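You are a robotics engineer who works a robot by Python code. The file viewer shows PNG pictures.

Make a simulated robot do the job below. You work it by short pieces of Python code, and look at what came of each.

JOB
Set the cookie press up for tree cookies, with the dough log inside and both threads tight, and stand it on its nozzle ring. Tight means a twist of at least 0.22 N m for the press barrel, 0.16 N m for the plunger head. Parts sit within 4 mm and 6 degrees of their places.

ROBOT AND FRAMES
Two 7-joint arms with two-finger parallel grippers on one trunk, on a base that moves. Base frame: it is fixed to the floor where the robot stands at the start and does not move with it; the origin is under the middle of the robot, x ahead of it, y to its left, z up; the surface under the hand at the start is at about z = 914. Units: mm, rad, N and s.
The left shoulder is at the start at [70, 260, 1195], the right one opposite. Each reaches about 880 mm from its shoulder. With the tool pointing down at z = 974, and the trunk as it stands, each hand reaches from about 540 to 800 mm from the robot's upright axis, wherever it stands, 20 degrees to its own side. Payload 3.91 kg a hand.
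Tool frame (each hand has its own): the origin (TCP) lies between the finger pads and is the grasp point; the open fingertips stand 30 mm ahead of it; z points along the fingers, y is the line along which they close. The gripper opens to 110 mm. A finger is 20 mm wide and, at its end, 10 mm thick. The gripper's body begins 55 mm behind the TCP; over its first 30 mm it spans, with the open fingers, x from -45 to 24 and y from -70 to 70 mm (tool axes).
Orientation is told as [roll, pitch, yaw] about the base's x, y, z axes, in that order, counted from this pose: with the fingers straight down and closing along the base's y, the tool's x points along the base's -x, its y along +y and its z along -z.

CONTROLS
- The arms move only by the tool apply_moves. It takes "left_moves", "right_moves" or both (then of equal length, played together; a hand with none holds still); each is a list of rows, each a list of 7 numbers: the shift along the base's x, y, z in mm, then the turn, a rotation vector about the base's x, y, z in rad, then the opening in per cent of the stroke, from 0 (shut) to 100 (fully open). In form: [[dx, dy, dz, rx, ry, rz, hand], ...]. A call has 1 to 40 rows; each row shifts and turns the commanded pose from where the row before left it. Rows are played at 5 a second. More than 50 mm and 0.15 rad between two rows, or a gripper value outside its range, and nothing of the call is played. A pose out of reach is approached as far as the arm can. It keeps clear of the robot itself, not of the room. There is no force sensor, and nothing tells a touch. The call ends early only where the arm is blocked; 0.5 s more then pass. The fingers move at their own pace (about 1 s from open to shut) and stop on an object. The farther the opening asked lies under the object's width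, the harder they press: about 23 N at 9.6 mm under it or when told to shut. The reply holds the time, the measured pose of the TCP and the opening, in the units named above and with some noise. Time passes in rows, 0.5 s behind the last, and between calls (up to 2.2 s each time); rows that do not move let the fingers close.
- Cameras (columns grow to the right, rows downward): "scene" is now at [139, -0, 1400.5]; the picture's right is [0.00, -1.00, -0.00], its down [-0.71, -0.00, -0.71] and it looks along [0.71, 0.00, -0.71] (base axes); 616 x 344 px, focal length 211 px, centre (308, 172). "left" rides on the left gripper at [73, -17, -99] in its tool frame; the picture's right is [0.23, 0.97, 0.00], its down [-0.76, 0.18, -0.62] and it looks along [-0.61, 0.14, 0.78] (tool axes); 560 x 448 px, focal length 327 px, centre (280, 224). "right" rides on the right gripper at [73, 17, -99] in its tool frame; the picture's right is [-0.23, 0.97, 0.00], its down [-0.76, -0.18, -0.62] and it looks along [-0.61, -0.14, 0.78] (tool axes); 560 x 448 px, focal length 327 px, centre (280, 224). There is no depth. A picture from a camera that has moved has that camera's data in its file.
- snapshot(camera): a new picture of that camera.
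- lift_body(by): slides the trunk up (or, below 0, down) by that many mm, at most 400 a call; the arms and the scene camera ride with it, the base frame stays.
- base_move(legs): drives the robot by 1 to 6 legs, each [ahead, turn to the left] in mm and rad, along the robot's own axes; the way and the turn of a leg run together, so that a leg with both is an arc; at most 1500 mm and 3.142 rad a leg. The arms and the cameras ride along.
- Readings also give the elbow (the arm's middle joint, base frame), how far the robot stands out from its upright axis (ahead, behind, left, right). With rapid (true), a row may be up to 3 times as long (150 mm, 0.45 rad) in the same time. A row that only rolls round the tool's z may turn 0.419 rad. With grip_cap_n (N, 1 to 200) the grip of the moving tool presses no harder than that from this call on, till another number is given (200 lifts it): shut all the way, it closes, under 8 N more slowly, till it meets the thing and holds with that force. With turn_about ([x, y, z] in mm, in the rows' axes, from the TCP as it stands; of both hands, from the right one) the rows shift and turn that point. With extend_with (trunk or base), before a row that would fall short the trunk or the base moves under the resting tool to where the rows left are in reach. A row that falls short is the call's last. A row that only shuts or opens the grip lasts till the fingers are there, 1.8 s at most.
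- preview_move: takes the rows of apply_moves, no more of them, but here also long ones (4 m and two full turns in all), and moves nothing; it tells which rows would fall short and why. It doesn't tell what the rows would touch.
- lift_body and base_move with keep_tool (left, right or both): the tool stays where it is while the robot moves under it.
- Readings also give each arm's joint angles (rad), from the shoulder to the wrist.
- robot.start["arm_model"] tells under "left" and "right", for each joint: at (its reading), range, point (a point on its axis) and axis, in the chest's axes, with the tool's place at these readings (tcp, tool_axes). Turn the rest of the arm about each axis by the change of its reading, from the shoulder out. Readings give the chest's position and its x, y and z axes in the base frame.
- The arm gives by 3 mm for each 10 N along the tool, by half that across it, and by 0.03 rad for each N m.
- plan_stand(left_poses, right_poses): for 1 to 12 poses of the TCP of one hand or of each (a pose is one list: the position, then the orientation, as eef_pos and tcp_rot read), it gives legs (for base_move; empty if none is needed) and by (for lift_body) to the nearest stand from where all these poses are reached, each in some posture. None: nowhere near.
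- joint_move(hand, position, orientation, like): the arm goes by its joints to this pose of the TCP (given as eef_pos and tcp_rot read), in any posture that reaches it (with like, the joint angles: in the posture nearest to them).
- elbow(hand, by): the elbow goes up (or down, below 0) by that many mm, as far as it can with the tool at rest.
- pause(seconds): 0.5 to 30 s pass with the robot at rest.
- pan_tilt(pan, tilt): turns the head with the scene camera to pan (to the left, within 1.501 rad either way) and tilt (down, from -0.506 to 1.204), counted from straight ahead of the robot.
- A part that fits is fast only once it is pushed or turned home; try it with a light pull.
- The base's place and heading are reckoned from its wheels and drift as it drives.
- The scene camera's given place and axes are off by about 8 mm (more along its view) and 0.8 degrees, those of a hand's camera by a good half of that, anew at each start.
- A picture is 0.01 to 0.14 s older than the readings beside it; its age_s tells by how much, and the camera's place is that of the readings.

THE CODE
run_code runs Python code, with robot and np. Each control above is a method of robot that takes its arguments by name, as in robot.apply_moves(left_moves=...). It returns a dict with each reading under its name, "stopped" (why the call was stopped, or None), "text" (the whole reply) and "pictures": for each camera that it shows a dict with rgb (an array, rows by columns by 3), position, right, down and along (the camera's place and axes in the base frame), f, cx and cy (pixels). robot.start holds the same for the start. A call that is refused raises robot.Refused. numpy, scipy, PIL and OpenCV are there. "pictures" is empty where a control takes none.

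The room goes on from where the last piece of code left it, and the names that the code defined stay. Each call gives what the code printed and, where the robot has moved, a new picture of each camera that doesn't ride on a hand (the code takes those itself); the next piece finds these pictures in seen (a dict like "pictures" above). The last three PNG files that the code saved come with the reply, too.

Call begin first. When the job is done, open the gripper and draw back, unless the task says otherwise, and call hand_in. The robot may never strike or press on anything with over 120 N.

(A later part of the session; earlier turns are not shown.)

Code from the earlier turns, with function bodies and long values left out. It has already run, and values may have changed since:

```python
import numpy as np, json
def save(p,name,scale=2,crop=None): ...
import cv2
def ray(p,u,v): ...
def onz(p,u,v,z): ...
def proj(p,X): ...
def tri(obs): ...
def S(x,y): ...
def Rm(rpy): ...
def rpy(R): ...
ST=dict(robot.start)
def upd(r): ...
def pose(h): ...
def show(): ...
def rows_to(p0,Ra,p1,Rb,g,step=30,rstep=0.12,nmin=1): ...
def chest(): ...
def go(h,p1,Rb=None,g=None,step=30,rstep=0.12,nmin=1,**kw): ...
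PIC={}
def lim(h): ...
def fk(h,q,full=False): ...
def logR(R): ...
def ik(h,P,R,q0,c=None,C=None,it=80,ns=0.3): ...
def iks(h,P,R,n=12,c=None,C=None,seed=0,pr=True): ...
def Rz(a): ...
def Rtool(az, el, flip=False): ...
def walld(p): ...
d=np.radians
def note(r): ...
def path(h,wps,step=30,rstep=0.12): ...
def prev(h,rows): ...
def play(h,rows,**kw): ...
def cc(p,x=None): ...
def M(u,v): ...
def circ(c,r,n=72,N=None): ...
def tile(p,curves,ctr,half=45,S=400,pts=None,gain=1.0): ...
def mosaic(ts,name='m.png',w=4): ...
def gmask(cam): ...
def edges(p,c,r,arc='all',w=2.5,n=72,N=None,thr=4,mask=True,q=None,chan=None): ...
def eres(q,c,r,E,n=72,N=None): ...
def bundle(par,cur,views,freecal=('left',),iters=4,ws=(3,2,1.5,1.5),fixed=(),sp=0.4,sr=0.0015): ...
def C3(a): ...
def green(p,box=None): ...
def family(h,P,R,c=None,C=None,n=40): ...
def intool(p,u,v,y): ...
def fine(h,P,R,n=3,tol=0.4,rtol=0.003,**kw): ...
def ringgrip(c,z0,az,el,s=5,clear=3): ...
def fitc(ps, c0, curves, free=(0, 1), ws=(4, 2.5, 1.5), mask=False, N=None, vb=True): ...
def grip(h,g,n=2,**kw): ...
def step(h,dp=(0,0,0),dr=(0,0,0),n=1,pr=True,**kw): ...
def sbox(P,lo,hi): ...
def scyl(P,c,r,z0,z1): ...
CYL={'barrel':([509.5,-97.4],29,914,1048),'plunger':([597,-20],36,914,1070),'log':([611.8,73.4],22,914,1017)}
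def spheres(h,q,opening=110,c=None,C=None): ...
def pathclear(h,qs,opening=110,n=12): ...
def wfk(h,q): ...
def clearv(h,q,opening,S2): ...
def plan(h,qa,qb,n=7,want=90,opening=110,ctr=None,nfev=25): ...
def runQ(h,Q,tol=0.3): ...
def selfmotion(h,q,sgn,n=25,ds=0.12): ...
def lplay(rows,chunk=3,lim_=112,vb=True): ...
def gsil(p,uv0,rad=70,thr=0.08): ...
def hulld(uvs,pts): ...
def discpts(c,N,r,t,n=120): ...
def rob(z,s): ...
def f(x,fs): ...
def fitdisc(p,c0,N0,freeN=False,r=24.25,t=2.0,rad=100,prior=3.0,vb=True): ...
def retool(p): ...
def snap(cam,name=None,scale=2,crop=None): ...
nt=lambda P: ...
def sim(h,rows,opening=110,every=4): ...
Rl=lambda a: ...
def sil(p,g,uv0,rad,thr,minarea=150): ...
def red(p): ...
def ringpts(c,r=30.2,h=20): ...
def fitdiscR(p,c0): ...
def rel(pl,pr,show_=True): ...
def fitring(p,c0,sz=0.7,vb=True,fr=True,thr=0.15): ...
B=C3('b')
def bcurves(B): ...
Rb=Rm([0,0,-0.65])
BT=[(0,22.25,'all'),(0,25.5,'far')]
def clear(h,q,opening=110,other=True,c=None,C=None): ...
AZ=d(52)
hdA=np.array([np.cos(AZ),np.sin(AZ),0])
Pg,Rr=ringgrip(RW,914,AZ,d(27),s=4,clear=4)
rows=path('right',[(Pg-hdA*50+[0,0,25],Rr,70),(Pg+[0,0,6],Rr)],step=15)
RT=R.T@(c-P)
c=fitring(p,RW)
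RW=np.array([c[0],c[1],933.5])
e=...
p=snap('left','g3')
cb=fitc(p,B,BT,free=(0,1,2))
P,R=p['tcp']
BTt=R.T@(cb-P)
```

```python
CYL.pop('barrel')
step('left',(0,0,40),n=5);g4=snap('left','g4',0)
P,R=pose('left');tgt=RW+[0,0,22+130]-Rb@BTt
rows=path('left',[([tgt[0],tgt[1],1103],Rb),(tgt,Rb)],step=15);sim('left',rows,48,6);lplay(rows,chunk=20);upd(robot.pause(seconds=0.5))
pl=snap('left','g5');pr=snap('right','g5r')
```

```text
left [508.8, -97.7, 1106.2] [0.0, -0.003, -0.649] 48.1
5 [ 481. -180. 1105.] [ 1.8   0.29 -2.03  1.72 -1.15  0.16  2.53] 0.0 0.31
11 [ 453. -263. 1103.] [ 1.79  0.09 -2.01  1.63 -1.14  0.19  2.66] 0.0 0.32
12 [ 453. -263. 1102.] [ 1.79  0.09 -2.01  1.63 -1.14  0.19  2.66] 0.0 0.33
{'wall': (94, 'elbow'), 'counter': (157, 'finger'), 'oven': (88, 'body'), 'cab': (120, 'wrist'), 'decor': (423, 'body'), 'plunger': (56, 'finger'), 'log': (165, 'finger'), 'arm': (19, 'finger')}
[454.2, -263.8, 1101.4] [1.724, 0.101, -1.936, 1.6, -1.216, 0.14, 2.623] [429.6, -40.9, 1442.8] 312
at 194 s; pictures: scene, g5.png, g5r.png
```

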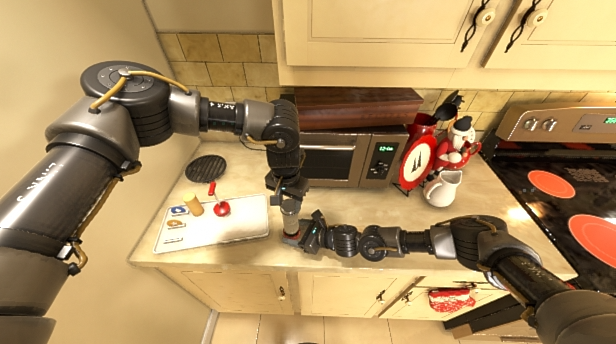

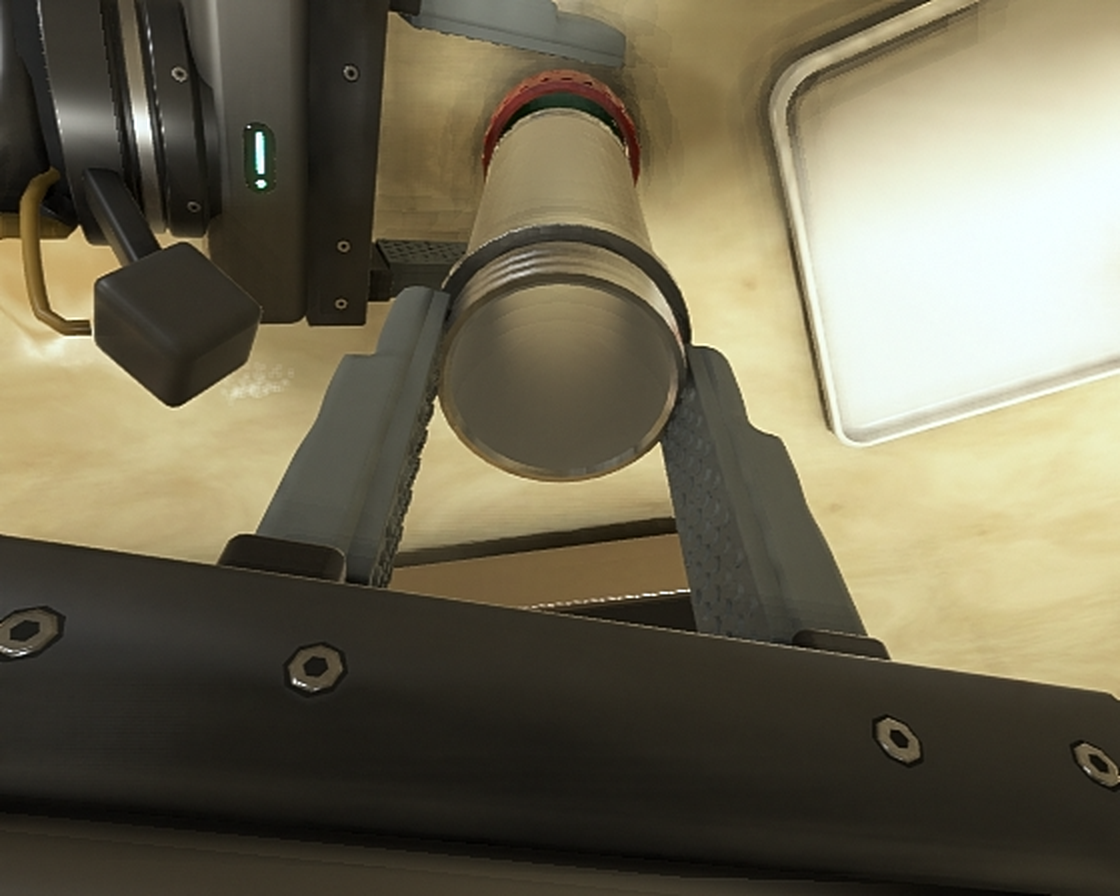

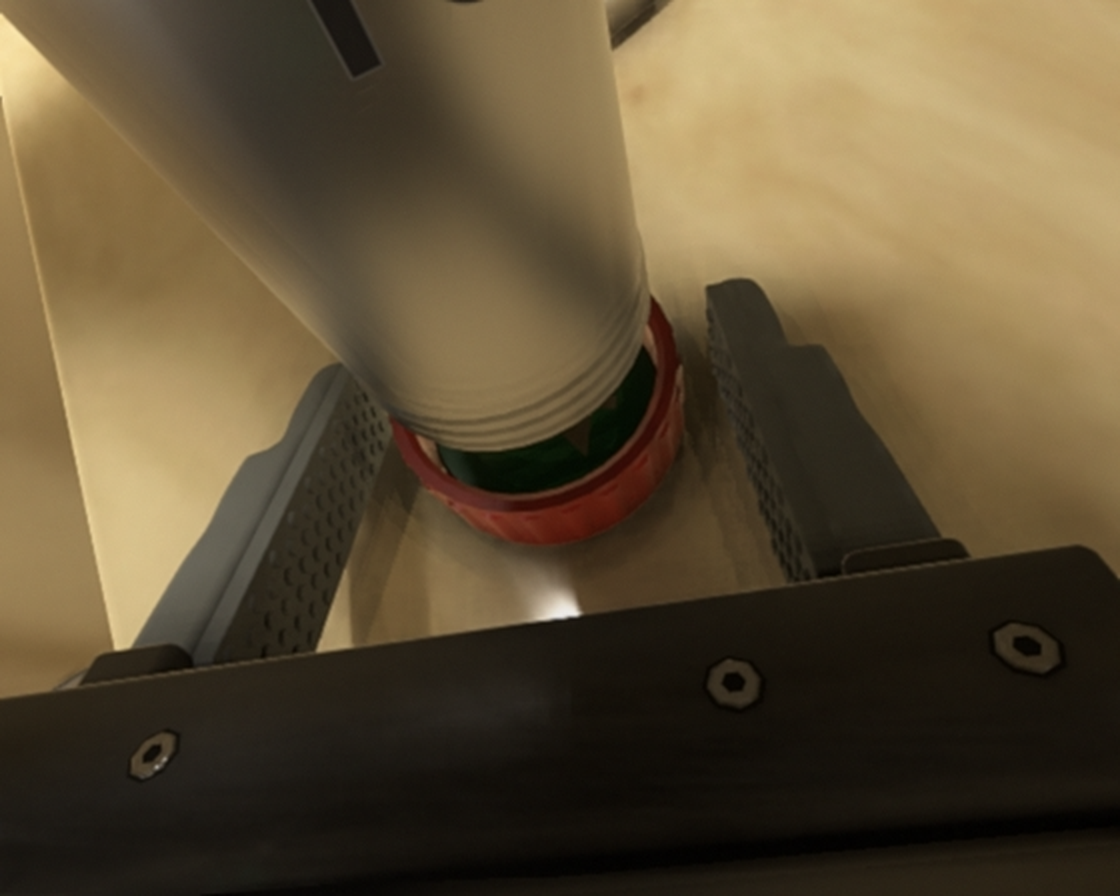

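```python
for z in(1030,1045,1060): X=onz(cc(pl),262/2,315/2,z);print('right camera corner from axis',z,np.linalg.norm(X[:2]-RW[:2]).round(1))
def relb(pl,pr,h,show_=True):
    out=[];A=[];b=[];ts=[]
    for p,half in((pl,55),(pr,110)):
        rg=fitc(p,RW,[(0,25.63,'near')],vb=False,ws=(3,2,1.2)) if p is pr else fitring(p,RW,vb=False,fr=False)
        bb=fitc(p,rg+[0,0,h],[(0,24.8,'near')],vb=False,ws=(5,2.5,1.5))
        v=rg-cc(p)['position'];l=np.array([-v[1],v[0]]);l/=np.linalg.norm(l);A.append(l);b.append(l@(bb-rg)[:2]);print(' ring',rg.round(1),'barrel-ring',(bb-rg).round(2),'lateral',l.round(2),round(b[-1],2),'along',round((bb-rg)[:2]@[l[1],-l[0]],2))
        ts.append(tile(p,[circ(rg,25.63,50),circ(rg,30,50),circ(bb,24.8,50)],rg,half,750,gain=1.3))
    e=np.linalg.solve(A,b);print('offset',e.round(2))
    if show_: mosaic(ts)
    return e
e=relb(pl,pr,21.5)
```

```text
right camera corner from axis 1030 83.4
right camera corner from axis 1045 75.2
right camera corner from axis 1060 67.7
 ring [ 457.1 -264.3  933.6] barrel-ring [-3.02 -1.34 21.5 ] lateral [0.39 0.92] -2.43 along -2.24
 ring [ 453.6 -263.7  933.5] barrel-ring [-0.23 -1.69 21.5 ] lateral [-0.94  0.34] -0.36 along -1.67
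offset [-0.5  -2.43]
at 194 s; pictures: m.png
```

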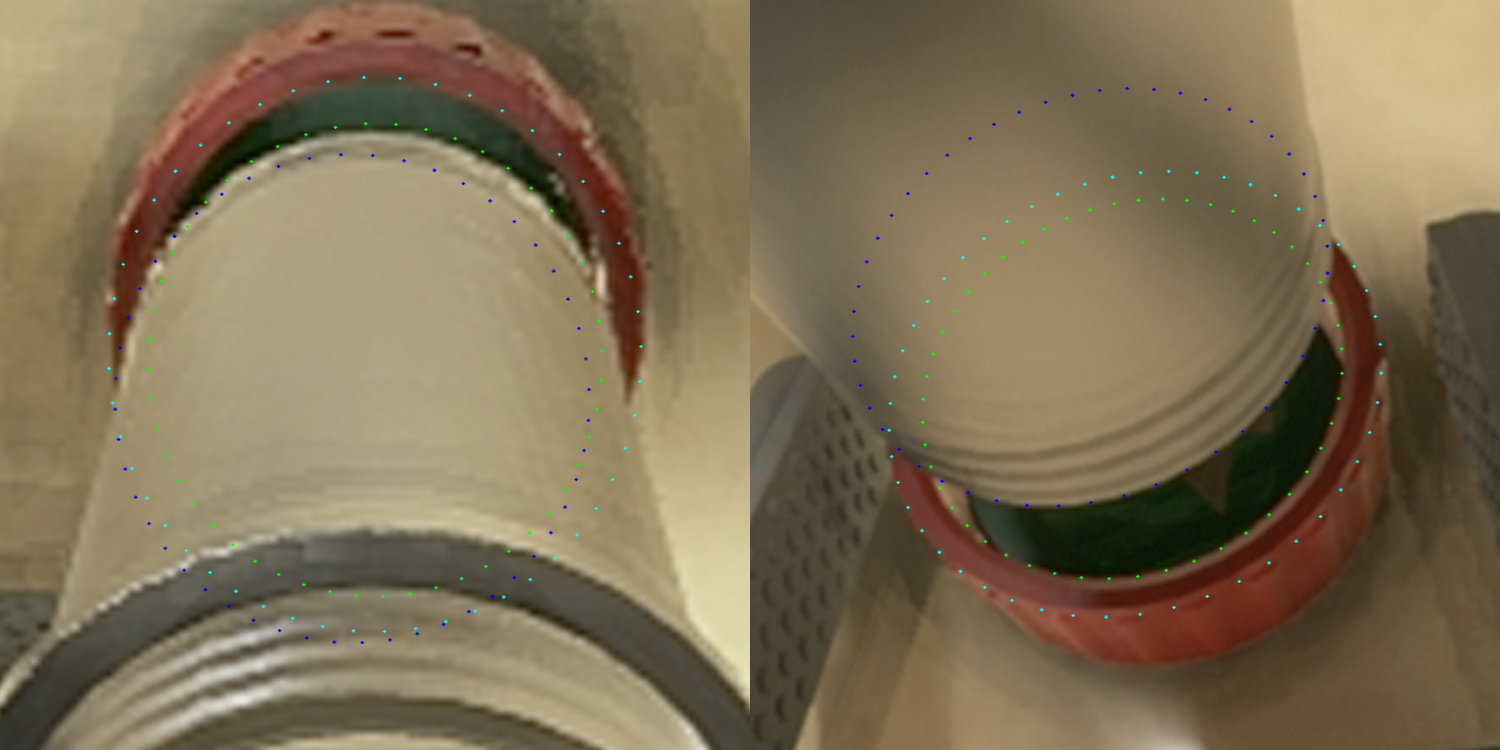

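```python
def relb(pl,pr,h,show_=True,rb=24.8):
    A=[];b=[];ts=[]
    for p,half in((pl,55),(pr,110)):
        if p is pr: rg=fitc(p,RW,[(0,25.63,'near')],vb=False,ws=(3,2,1.2));b0=rg+[0,0,h]
        else:
            rg=fitc(p,RW,[(-19.5,30.0,'near')],vb=False,ws=(3,2,1.2));P,R=p['tcp'];b0=P+R@(BTt+[0,0,130]);b0[2]=rg[2]+h
        bb=fitc(p,b0,[(0,rb,'near')],vb=False,ws=(3,2,1.2))
        v=rg-cc(p)['position'];l=np.array([-v[1],v[0]]);l/=np.linalg.norm(l);A.append(l);b.append(l@(bb-rg)[:2]);print(' ring',rg.round(1),'barrel-ring',(bb-rg).round(2),'lateral',l.round(2),round(b[-1],2),'along',round((bb-rg)[:2]@[l[1],-l[0]],2))
        ts.append(tile(p,[circ(rg,25.63,50),circ(rg-[0,0,19.5],30,50),circ(bb,rb,50)],rg,half,750,gain=1.3))
    e=np.linalg.solve(A,b);print('offset',e.round(2))
    if show_: mosaic(ts)
    return e
e=relb(pl,pr,21.5,False)
step('left',(0,0,-16),n=4);upd(robot.pause(seconds=0.5))
pl=snap('left','g6',0);pr=snap('right','g6r',0);e=relb(pl,pr,5.5)
```

```text
ring [ 453.8 -262.3  933.5] barrel-ring [-0.75 -0.5  21.5 ] lateral [0.39 0.92] -0.75 along -0.49
 ring [ 453.6 -263.7  933.5] barrel-ring [ 0.23  0.12 21.5 ] lateral [-0.94  0.34] -0.18 along 0.19
offset [-0.09 -0.78]
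left [453.9, -265.3, 1084.1] [0.0, -0.003, -0.649] 48.1
 ring [ 454.5 -262.1  933.5] barrel-ring [-1.55 -0.83  5.5 ] lateral [0.38 0.92] -1.35 along -1.12
 ring [ 453.7 -262.5  933.5] barrel-ring [0.48 1.24 5.5 ] lateral [-0.94  0.34] -0.03 along 1.33
offset [-0.42 -1.29]
at 195 s; pictures: scene, m.png
```

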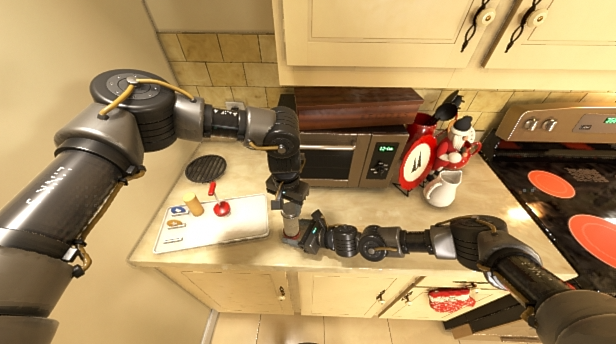

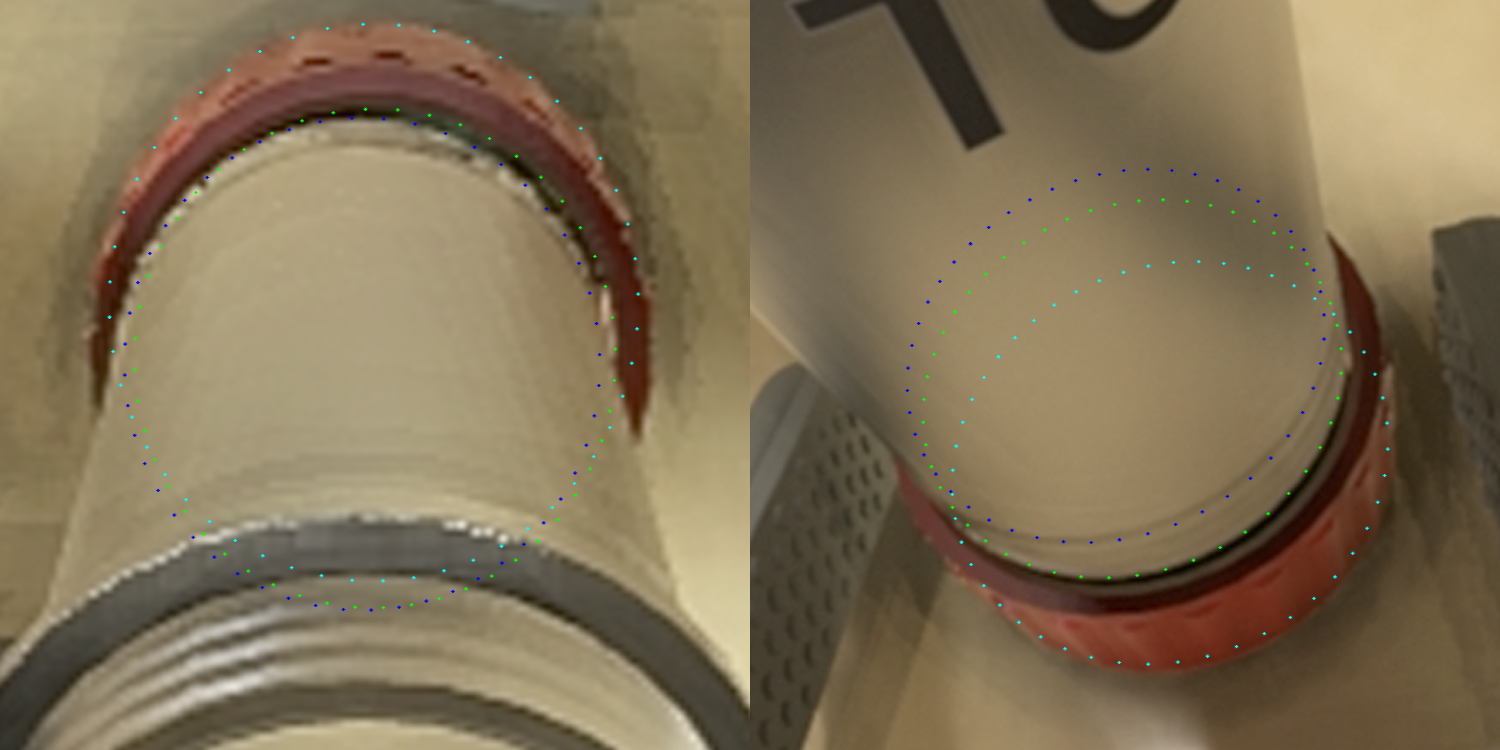

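```python
step('left',(0.4,1.15,0),n=2);upd(robot.pause(seconds=0.5))
pl=snap('left','g7',0);pr=snap('right','g7r',0);e=relb(pl,pr,3.0)
```

```text
left [455.2, -262.3, 1085.3] [0.0, -0.003, -0.649] 48.1
 ring [ 454.3 -262.   933.5] barrel-ring [0.63 0.55 3.  ] lateral [0.41 0.91] 0.75 along 0.35
 ring [ 453.6 -263.6  933.5] barrel-ring [0.91 1.08 3.  ] lateral [-0.94  0.34] -0.49 along 1.33
offset [0.7  0.51]
at 197 s; pictures: scene, m.png
```

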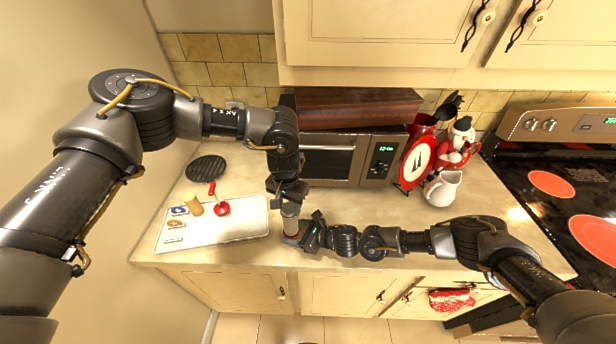

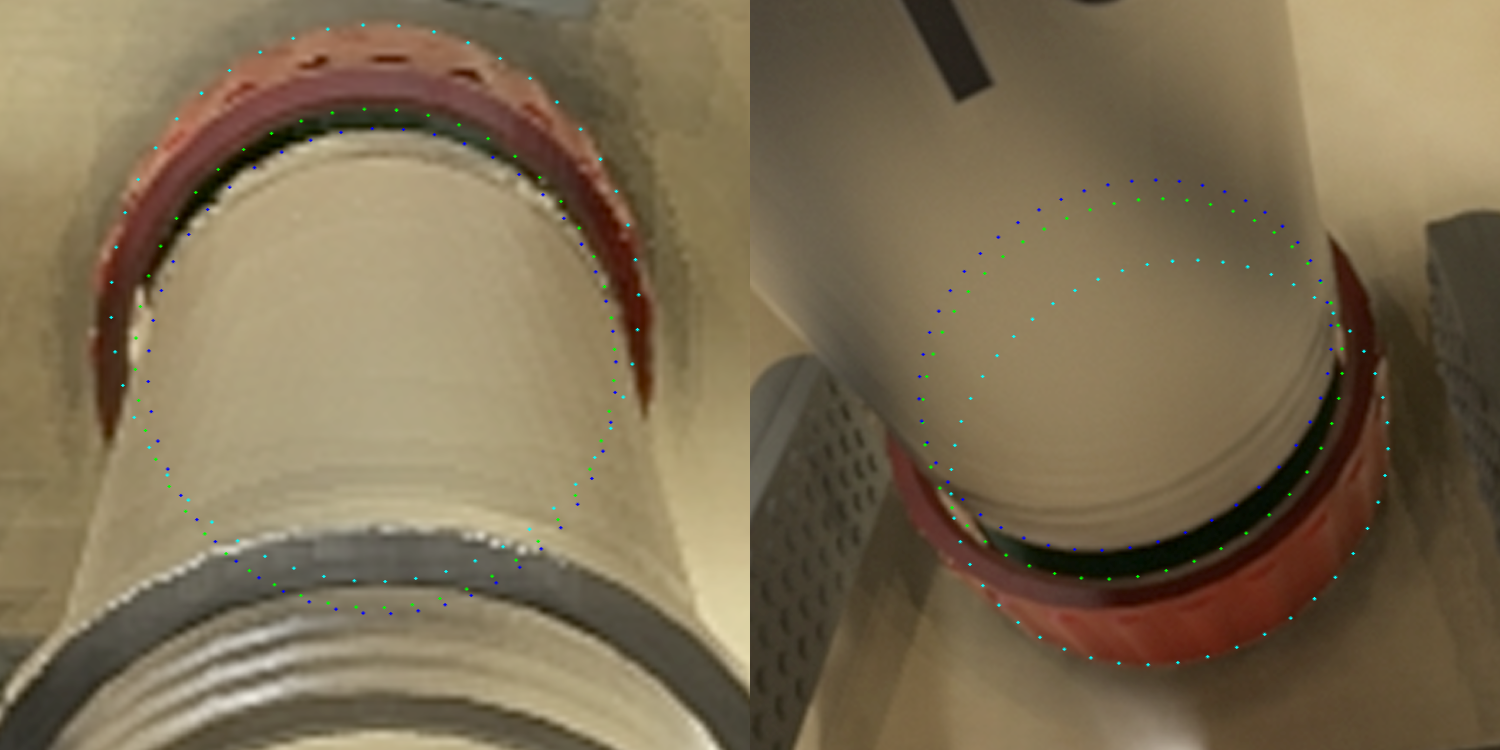

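```python
ts=[]
for i,dp in enumerate([(-0.5,-0.4,-2),(0,0,-2),(0,0,-2),(0,0,-2)]):
    step('left',dp,n=1);pl=snap('left','i%d'%i,0);pr=snap('right','i%dr'%i,0)
    ts+=[tile(pl,[],RW,50,450,gain=1.3),tile(pr,[],RW,100,450,gain=1.3)]
mosaic(ts[0::2]+ts[1::2])
```

```text
left [453.4, -262.7, 1083.3] [0.0, -0.003, -0.649] 48.1
left [455.0, -262.4, 1081.1] [0.0, -0.003, -0.649] 48.1
left [455.0, -261.9, 1079.8] [0.0, -0.003, -0.649] 48.1
left [454.7, -262.3, 1077.3] [0.0, -0.003, -0.649] 48.1
at 199 s; pictures: scene, m.png
```

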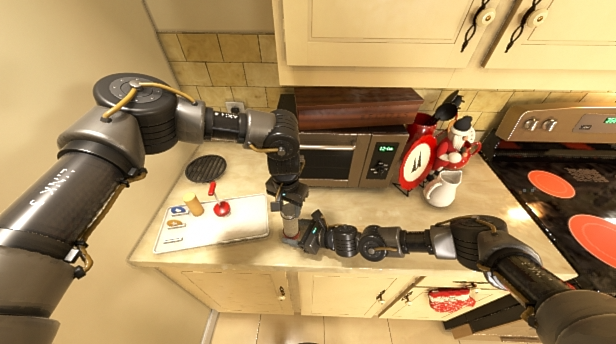

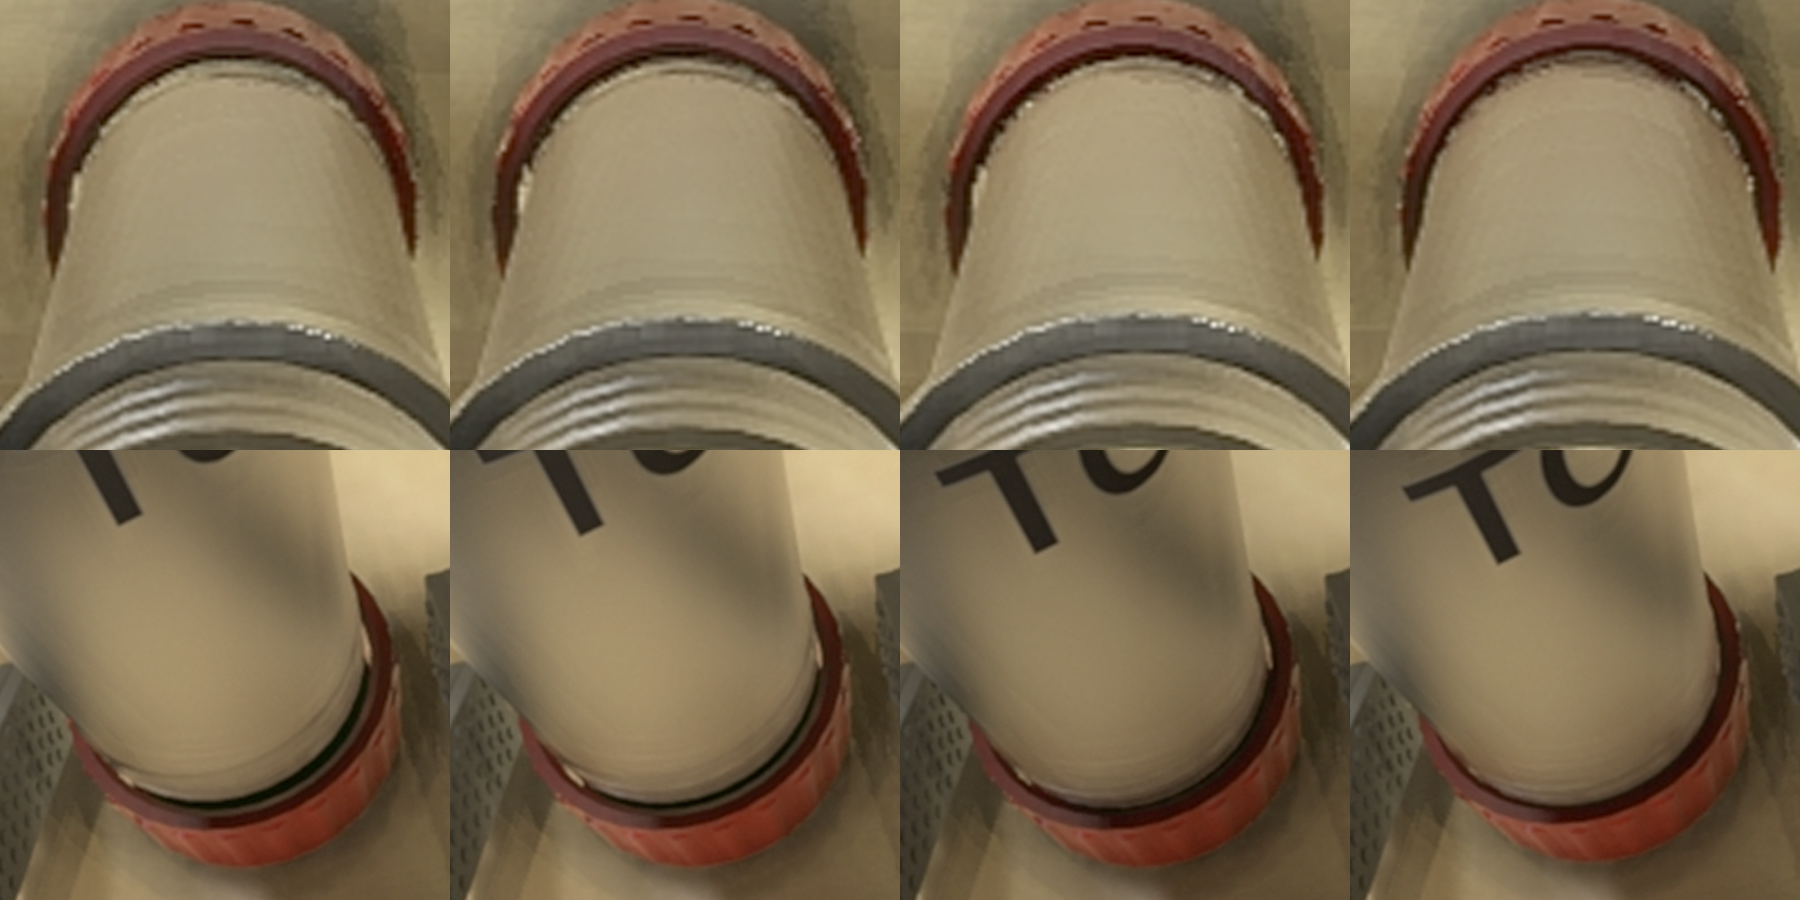

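```python
def track(a,b,uv,half=16,srch=25):
    ga=cv2.cvtColor(a['rgb'],cv2.COLOR_RGB2GRAY).astype(np.float32);gb=cv2.cvtColor(b['rgb'],cv2.COLOR_RGB2GRAY).astype(np.float32);u,v=int(uv[0]),int(uv[1])
    T=ga[max(0,v-half):v+half,u-half:u+half];y0=max(0,v-half-srch);x0=u-half-srch;Sx=gb[y0:v+half+srch,x0:u+half+srch]
    r=cv2.matchTemplate(Sx,T,cv2.TM_CCOEFF_NORMED);r4=cv2.resize(r,None,fx=8,fy=8,interpolation=cv2.INTER_CUBIC);j,i=np.unravel_index(r4.argmax(),r4.shape)
    return np.array([(i+.5)/8-.5+x0-(u-half),(j+.5)/8-.5+y0-max(0,v-half)]),float(r.max())
uvT=proj(cc(PIC['i3r']),RW)[0]+(np.array([1503-1350,555-450])-225)*200/450;print(uvT)
for i in range(0,3): print(i,track(PIC['i3r'],PIC['i%dr'%i],uvT,10))
last=1077.3
for i in range(4,9):
    step('left',(0,0,-1.5),n=1);pl=snap('left','i%d'%i,0);pr=snap('right','i%dr'%i,0);t_=track(PIC['i3r'],pr,uvT,10);print(t_)
    if i>4 and t_[0][1]-lastt<0.6: break
    lastt=t_[0][1]
mosaic([tile(pl,[],RW,55,700,gain=1.3),tile(pr,[],RW,110,700,gain=1.3)])
```

```text
[231.95  133.927]
0 (array([-13.062, -17.438]), 0.9876428842544556)
1 (array([ -7.688, -12.562]), 0.9902190566062927)
2 (array([-5.438, -4.562]), 0.9866613149642944)
left [455.1, -263.3, 1076.8] [0.0, -0.003, -0.649] 48.1
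(array([2.688, 7.562]), 0.9931281208992004)
left [455.0, -263.3, 1076.8] [0.0, -0.003, -0.649] 48.1
(array([4.562, 7.438]), 0.9847182631492615)
at 200 s; pictures: scene, m.png
```

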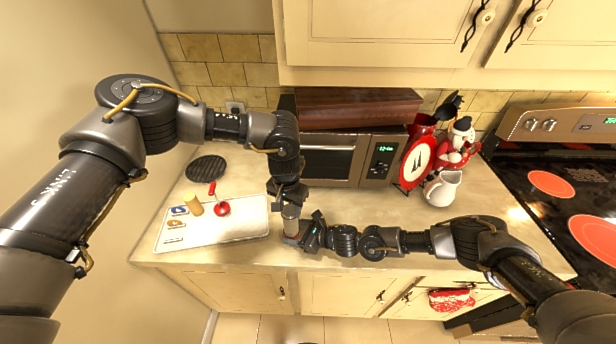

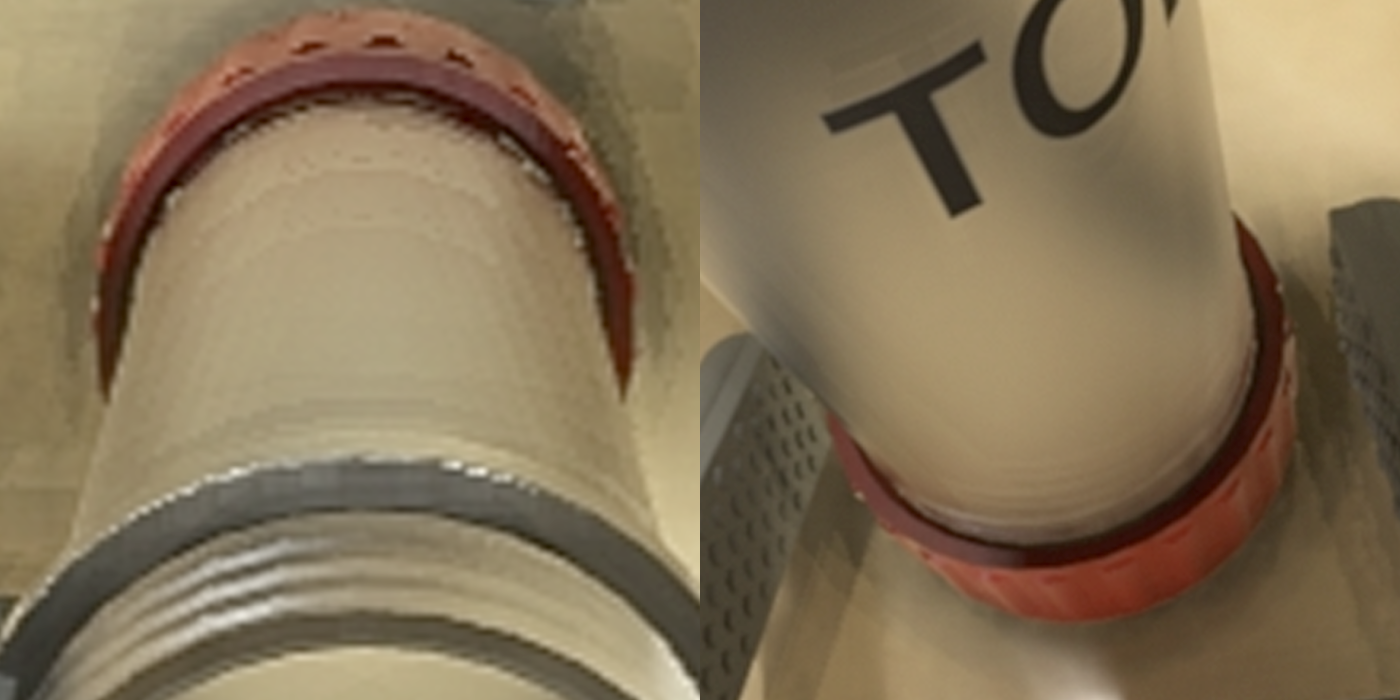

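```python
rg=fitc(pr,RW,[(-19.5,30.0,'near'),(0,25.63,'near')],ws=(3,2,1.2));P,R=pr['tcp'];e=R.T@(rg-P);print(e)
if abs(e[1])>0.6: step('right',R[:,1]*e[1])
grip('right',58,2);grip('right',0,2,grip_cap_n=200)
j0=snap('right','j0r',0);print(track(PIC['i3r'],j0,uvT,10));show()
def turn(a,dz=0,n=None,pr=True):
    n=n or max(1,int(np.ceil(abs(a)/0.1)));return step('left',(0,0,dz),(0,0,a),n=n,pr=pr)
turn(-0.5,-0.3);j1=snap('right','j1r',0);l1=snap('left','j1',0);print(ST['right_eef_pos'],ST['right_tcp_rot'])
mosaic([tile(j0,[],RW,130,600,gain=1.3),tile(j1,[],RW,130,600,gain=1.3),tile(l1,[],RW+[0,0,80],130,600,gain=1.3)])
```

```text
fit [ 453.26 -263.84  933.5 ] n 47 med 0.27
[ 3.107  0.383 19.111]
right opening 63.6 [443.2, -278.5, 940.5]
right opening 57.6 [443.1, -278.4, 940.6]
(array([3.438, 8.688]), 0.9864339232444763)
left [455.3, -263.4, 1076.8] [0.0, -0.005, -0.649] open 48.1 q [1.676, 0.096, -1.953, 1.576, -1.196, 0.099, 2.604] elb [433.3, -43.2, 1424.0]
right [443.1, -278.4, 940.6] [0.002, 1.107, -2.234] open 57.6 q [0.925, 0.386, -1.834, 1.539, 0.14, -0.213, -2.11] elb [206.8, -652.1, 1170.0]
t 202.6 chest [-63.0, -213.6, 1395.5] base [-59.2, -213.8, -0.204] out [564.0, 284.0, 336.0, 449.0]
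left [454.9, -263.3, 1076.5] [-0.001, -0.001, -1.145] 48.1
[443.0, -278.4, 940.7] [0.006, 1.107, -2.232]
at 204 s; pictures: scene, m.png
```

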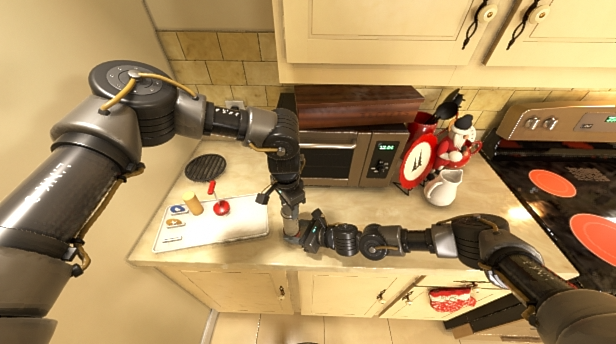

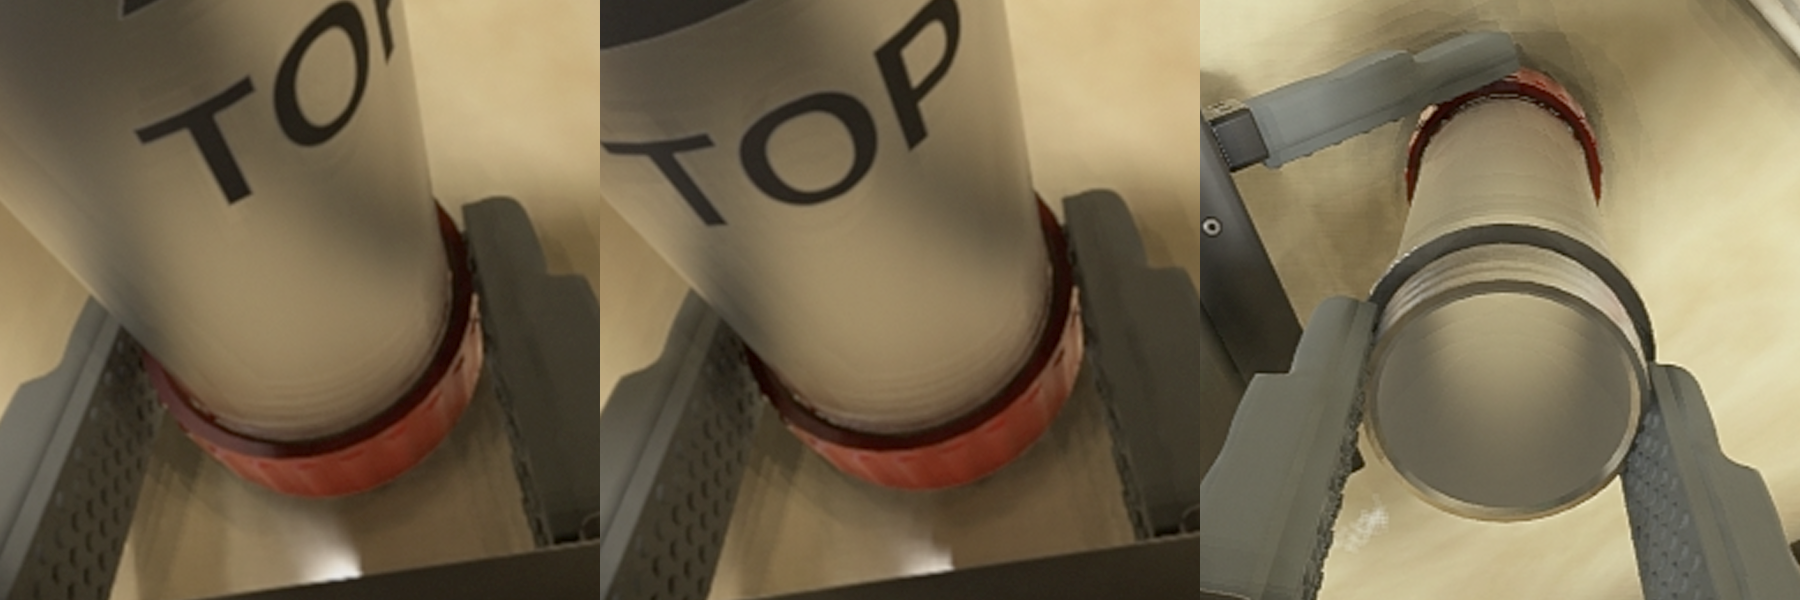

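```python
grip('left',0,1,grip_cap_n=12)
def wrap(a): return (a+np.pi)%(2*np.pi)-np.pi
YC=-1.149;LOG=[]
def screw(total,da=0.3,pitch=3.5,lagmax=0.013,tag='k'):
    global YC
    n=int(round(total/da))
    for i in range(n):
        if ST['left_joint angles'][6]-da<-2.9: print('wrist end');return 'end'
        r=turn(-da,-pitch*da/2/np.pi,pr=False);YC-=da
        lag=wrap(ST['left_tcp_rot'][2]-YC);pr=snap('right','%s%dr'%(tag,len(LOG)),0);pl=snap('left','%s%d'%(tag,len(LOG)),0)
        LOG.append((YC,lag,ST['left_eef_pos'],ST['right_tcp_rot']))
        print(len(LOG)-1,'yaw %.2f lag %.4f'%(YC,lag),ST['left_eef_pos'],ST['left_tcp_rot'][:2],'q7',ST['left_joint angles'][6],'R',ST['right_eef_pos'],ST['right_tcp_rot'])
        if r['stopped'] or abs(lag)>lagmax: return 'lag'
    return 'ok'
print(screw(2.4))
n=len(LOG)-1;mosaic([tile(PIC['k%dr'%n],[],RW,130,600,gain=1.3),tile(PIC['k%d'%n],[],RW+[0,0,80],130,600,gain=1.3)])
```

```text
left opening 48.1 [454.9, -263.5, 1076.4]
0 yaw -1.45 lag 0.0020 [454.1, -264.1, 1076.0] [0.002, 0.0] q7 1.857 R [443.1, -279.0, 940.7] [0.007, 1.109, -2.231]
1 yaw -1.75 lag 0.0010 [454.0, -264.3, 1075.7] [0.002, -0.001] q7 1.571 R [443.1, -279.0, 940.6] [0.004, 1.11, -2.234]
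2 yaw -2.05 lag 0.0060 [453.3, -263.8, 1075.1] [0.005, -0.002] q7 1.311 R [443.0, -279.0, 940.6] [0.004, 1.108, -2.233]
3 yaw -2.35 lag 0.0050 [453.3, -263.7, 1074.9] [0.004, -0.001] q7 1.026 R [443.0, -279.0, 940.6] [0.004, 1.108, -2.233]
4 yaw -2.65 lag -0.0010 [453.6, -263.5, 1074.6] [0.004, -0.004] q7 0.719 R [443.1, -279.0, 940.6] [0.0, 1.107, -2.237]
5 yaw -2.95 lag 0.0050 [453.6, -263.5, 1073.7] [0.005, 0.001] q7 0.414 R [443.1, -279.0, 940.6] [0.002, 1.111, -2.236]
6 yaw -3.25 lag 0.0048 [453.4, -263.7, 1073.5] [0.003, 0.001] q7 0.115 R [443.1, -279.0, 940.5] [0.0, 1.111, -2.238]
7 yaw -3.55 lag -0.0012 [453.5, -263.7, 1073.3] [0.0, 0.002] q7 -0.171 R [443.1, -279.0, 940.5] [-0.002, 1.111, -2.238]
ok
at 212 s; pictures: scene, m.png
```

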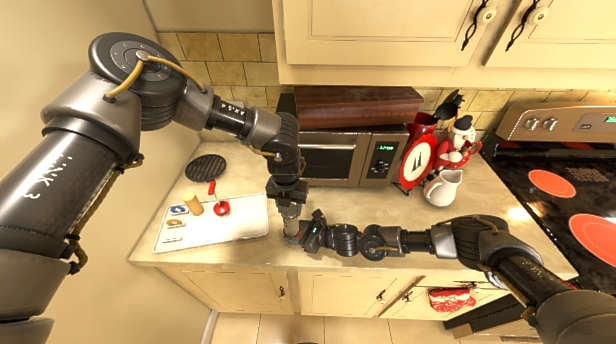

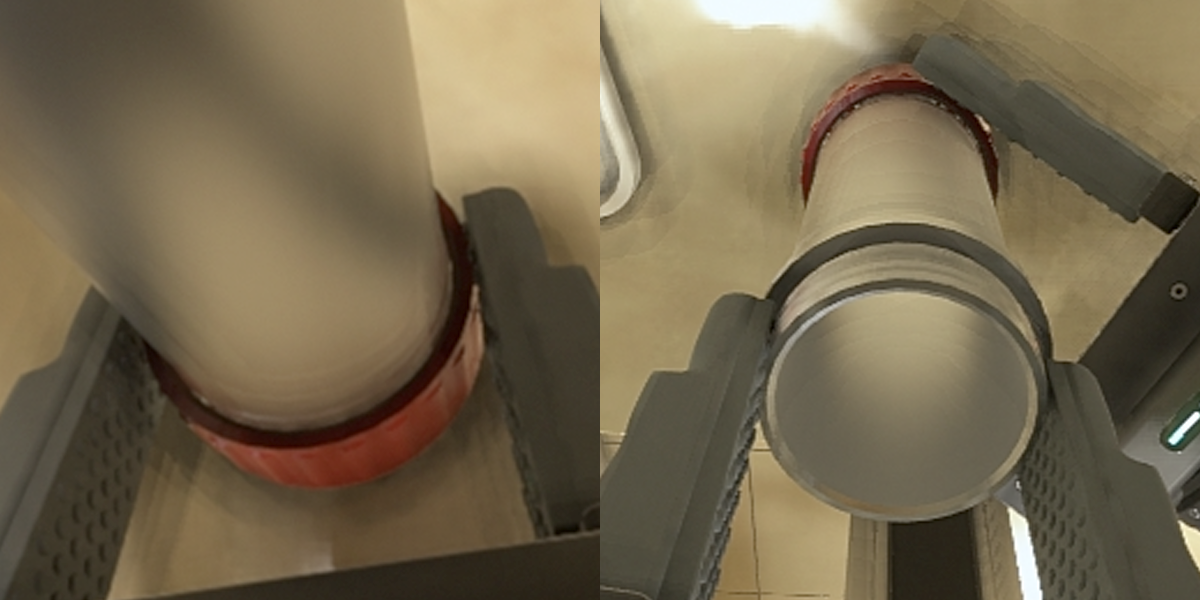

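```python
print(screw(2.7,pitch=7))
n=len(LOG)-1;mosaic([tile(PIC['k%dr'%n],[],RW,130,600,gain=1.3),tile(PIC['k%d'%n],[],RW+[0,0,80],130,600,gain=1.3)])
```

```text
8 yaw -3.85 lag 0.0038 [454.6, -263.6, 1073.2] [0.001, 0.003] q7 -0.475 R [443.1, -279.0, 940.5] [0.0, 1.111, -2.236]
9 yaw -4.15 lag 0.0068 [454.9, -263.6, 1072.9] [0.002, 0.002] q7 -0.777 R [443.1, -279.0, 940.5] [-0.002, 1.111, -2.238]
10 yaw -4.45 lag 0.0018 [453.5, -262.7, 1072.5] [-0.002, 0.006] q7 -1.086 R [443.0, -279.0, 940.6] [0.003, 1.112, -2.235]
11 yaw -4.75 lag 0.0028 [453.8, -263.1, 1072.2] [0.001, 0.005] q7 -1.382 R [443.0, -279.0, 940.5] [-0.001, 1.111, -2.237]
12 yaw -5.05 lag 0.0048 [453.8, -263.1, 1072.0] [-0.003, 0.006] q7 -1.663 R [443.0, -279.0, 940.5] [-0.001, 1.111, -2.237]
13 yaw -5.35 lag 0.0038 [453.7, -263.7, 1071.7] [-0.004, 0.004] q7 -1.965 R [442.9, -279.0, 940.6] [0.005, 1.11, -2.233]
14 yaw -5.65 lag 0.0018 [454.2, -263.9, 1071.4] [-0.002, 0.0] q7 -2.276 R [443.0, -279.0, 940.5] [0.0, 1.11, -2.237]
15 yaw -5.95 lag 0.0048 [454.0, -264.0, 1071.2] [-0.002, -0.001] q7 -2.553 R [442.9, -279.0, 940.5] [0.004, 1.111, -2.234]
16 yaw -6.25 lag -0.0002 [454.7, -263.3, 1071.7] [0.001, 0.002] q7 -2.838 R [442.9, -279.0, 940.5] [0.0, 1.109, -2.238]
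ok
at 221 s; pictures: scene, m.png
```

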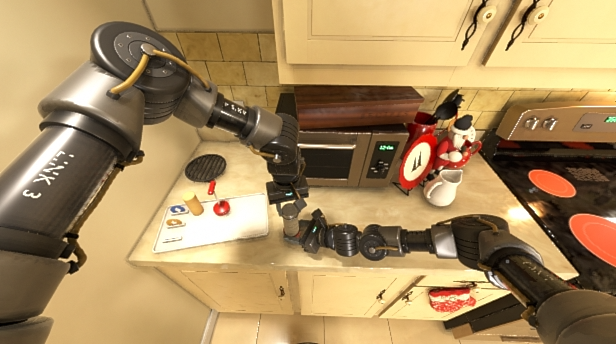

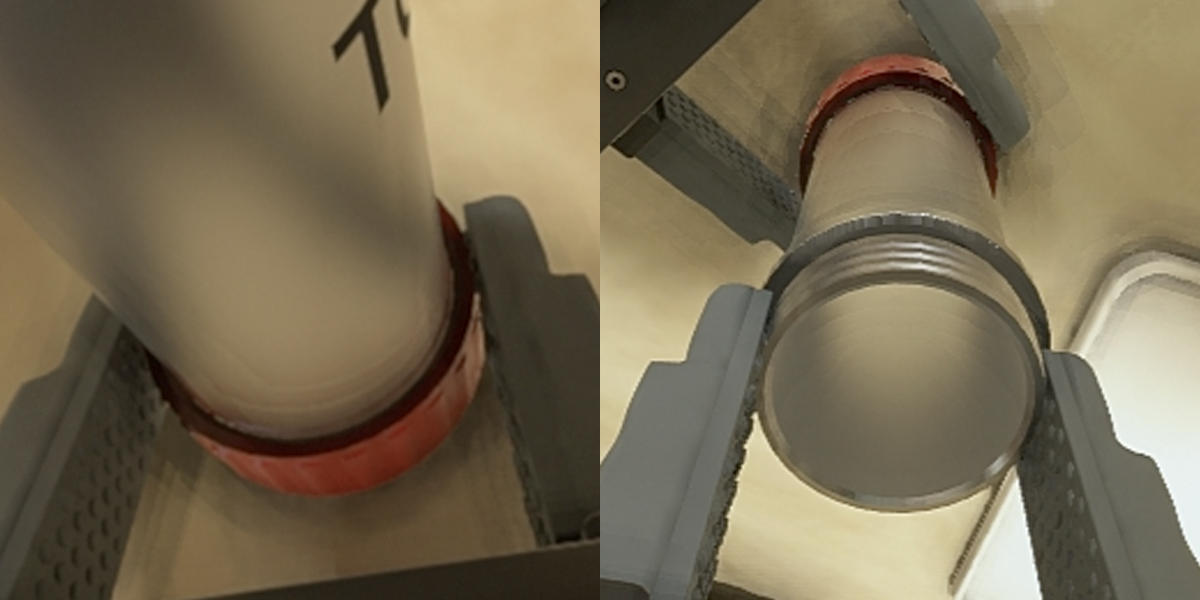

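```python
grip('left',55,2);step('left',(0,0,3))
r=upd(robot.apply_moves(left_moves=[[0,0,0,0,0,3.3/22*0.999,55]]*22));note(r);YC+=3.3*0.999
upd(robot.pause(seconds=0.5));p=snap('left','m0',0);BW=np.array([RW[0],RW[1],1054.5]);cb=fitc(p,BW,BT,free=(0,1,2));P,R=p['tcp'];e=R.T@(cb-P)-np.array([0,0,17.0]);print(e,ST['left_tcp_rot'],wrap(YC))
step('left',R@e,n=2);upd(robot.pause(seconds=0.5));p=snap('left','m0',0);cb=fitc(p,BW,BT,free=(0,1,2));P,R=p['tcp'];print(R.T@(cb-P))
grip('left',0,2,grip_cap_n=12);p=snap('left','m1');cb=fitc(p,BW,BT,free=(0,1,2));P,R=p['tcp'];print(R.T@(cb-P),ST['left_tcp_rot'],wrap(YC))
```

```text
left opening 60.0 [453.4, -261.9, 1067.4]
left [454.6, -262.5, 1072.5] [0.001, 0.0, 0.032] 60.0
fit [ 454.31 -261.99 1056.9 ] n 90 med 0.5
[ 1.666  1.057 -3.633] [0.001, 0.001, -2.951] -2.952299999999998
left [453.8, -264.5, 1074.6] [0.002, 0.001, -2.951] 60.0
fit [ 454.55 -262.88 1055.78] n 102 med 0.28
[-1.987 -0.531 19.501]
left opening 49.5 [454.9, -263.7, 1075.3]
fit [ 455.85 -262.58 1057.4 ] n 92 med 0.4
[-0.906 -0.158 17.832] [0.001, 0.001, -2.949] -2.952299999999998
at 231 s; pictures: scene, m1.png
```

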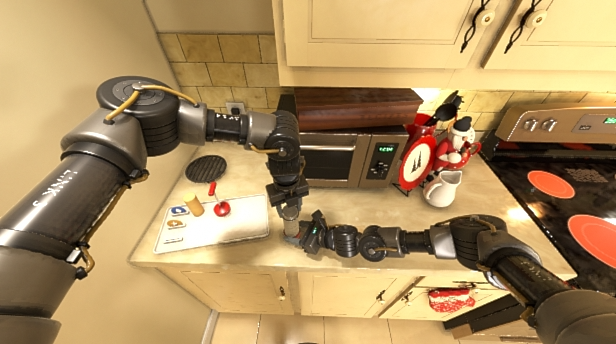

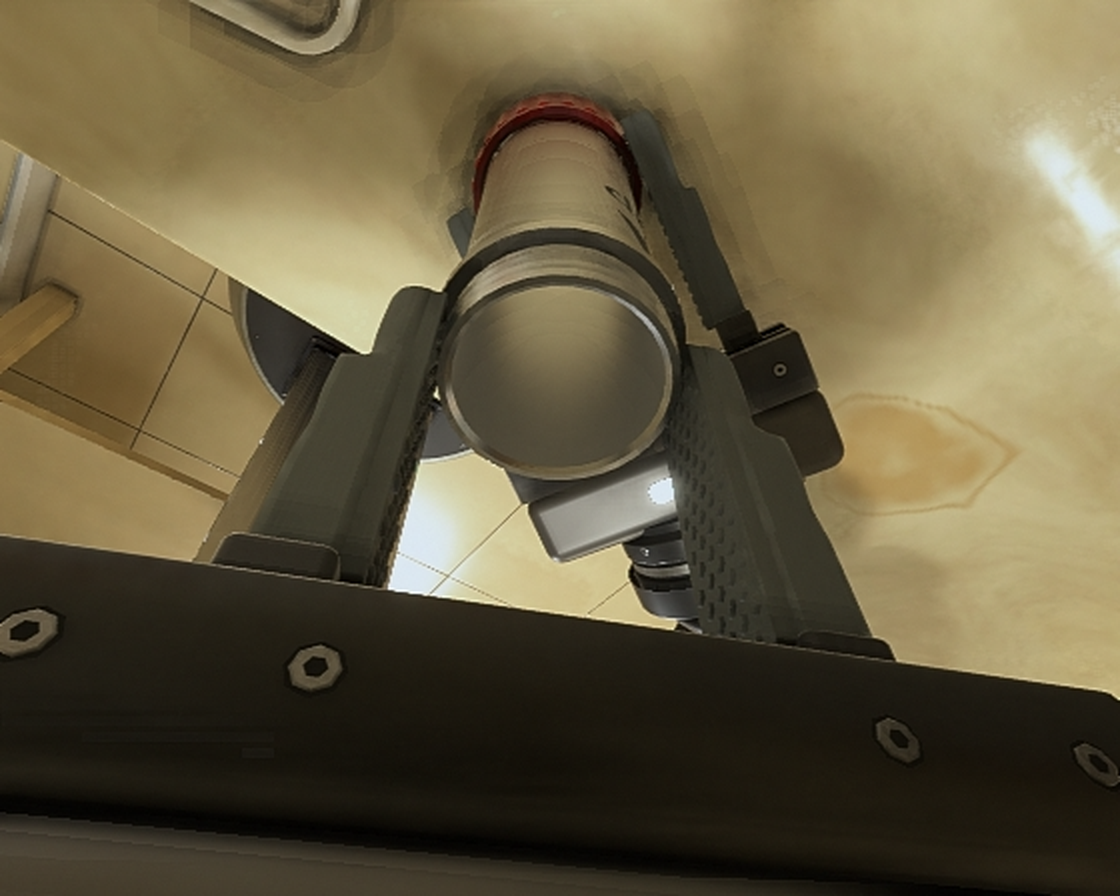

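```python
step('left',(0,0,-0.7))
print(screw(0.68,da=0.34,pitch=4));n=len(LOG)-1;a=PIC['k%dr'%n]
def oncyl(p,u,v,c,r):
    o,dd=ray(cc(p),u,v);oo=o[:2]-c[:2];A=dd[:2]@dd[:2];B_=oo@dd[:2];Cc=oo@oo-r*r;t=(-B_-np.sqrt(B_*B_-A*Cc))/A;X=o+dd*t;return X[2].round(2),np.degrees(np.arctan2(X[1]-c[1],X[0]-c[0])).round(1)
u0=uvT+np.array([3.44,8.69]);sh,sc_=track(PIC['j0r'],a,u0,10,40);pa=dict(PIC['j0r'])
print(sh,sc_,oncyl(pa,*u0,RW,25),oncyl(pa,*(u0+sh),RW,25))
print(screw(2.4,pitch=4))
n=len(LOG)-1;mosaic([tile(a,[],RW,130,600,gain=1.3),tile(PIC['k%dr'%n],[],RW,130,600,gain=1.3),tile(PIC['k%d'%n],[],RW+[0,0,80],100,600,gain=1.3)])
```

```text
left [455.1, -264.2, 1075.3] [-0.003, 0.002, -2.95] 49.5
17 yaw -3.29 lag 0.0051 [455.1, -264.1, 1075.1] [0.003, 0.001] q7 -0.028 R [442.9, -278.5, 940.3] [-0.001, 1.11, -2.237]
18 yaw -3.63 lag 0.0021 [455.6, -263.5, 1074.5] [0.003, -0.002] q7 -0.358 R [442.9, -278.5, 940.3] [-0.002, 1.11, -2.24]
ok
[8.688 8.562] 0.9916086196899414 (np.float64(991.72), np.float64(-111.6)) (np.float64(988.07), np.float64(-109.8))
19 yaw -3.93 lag 0.0051 [455.2, -263.8, 1074.2] [0.003, 0.006] q7 -0.623 R [442.9, -278.5, 940.3] [-0.002, 1.11, -2.24]
20 yaw -4.23 lag 0.0021 [455.9, -263.6, 1074.1] [0.003, 0.003] q7 -0.909 R [443.0, -278.5, 940.4] [-0.001, 1.108, -2.239]
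21 yaw -4.53 lag 0.0071 [455.6, -263.5, 1073.9] [0.003, 0.004] q7 -1.187 R [443.0, -278.4, 940.4] [-0.001, 1.108, -2.239]
22 yaw -4.83 lag 0.0031 [455.1, -264.6, 1073.4] [0.003, 0.003] q7 -1.471 R [443.0, -278.5, 940.4] [-0.004, 1.111, -2.241]
23 yaw -5.13 lag 0.0001 [455.0, -264.5, 1073.1] [0.003, 0.005] q7 -1.772 R [443.1, -278.5, 940.4] [-0.007, 1.109, -2.245]
24 yaw -5.43 lag 0.0031 [454.8, -263.3, 1073.2] [0.003, 0.005] q7 -2.08 R [443.2, -278.4, 940.5] [-0.007, 1.11, -2.245]
25 yaw -5.73 lag 0.0041 [454.8, -263.0, 1072.8] [0.001, 0.002] q7 -2.377 R [443.3, -278.4, 940.5] [-0.009, 1.11, -2.247]
26 yaw -6.03 lag 0.0021 [454.7, -263.0, 1072.2] [-0.002, 0.006] q7 -2.658 R [443.2, -278.5, 940.3] [-0.003, 1.114, -2.239]
ok
at 241 s; pictures: scene, m.png
```

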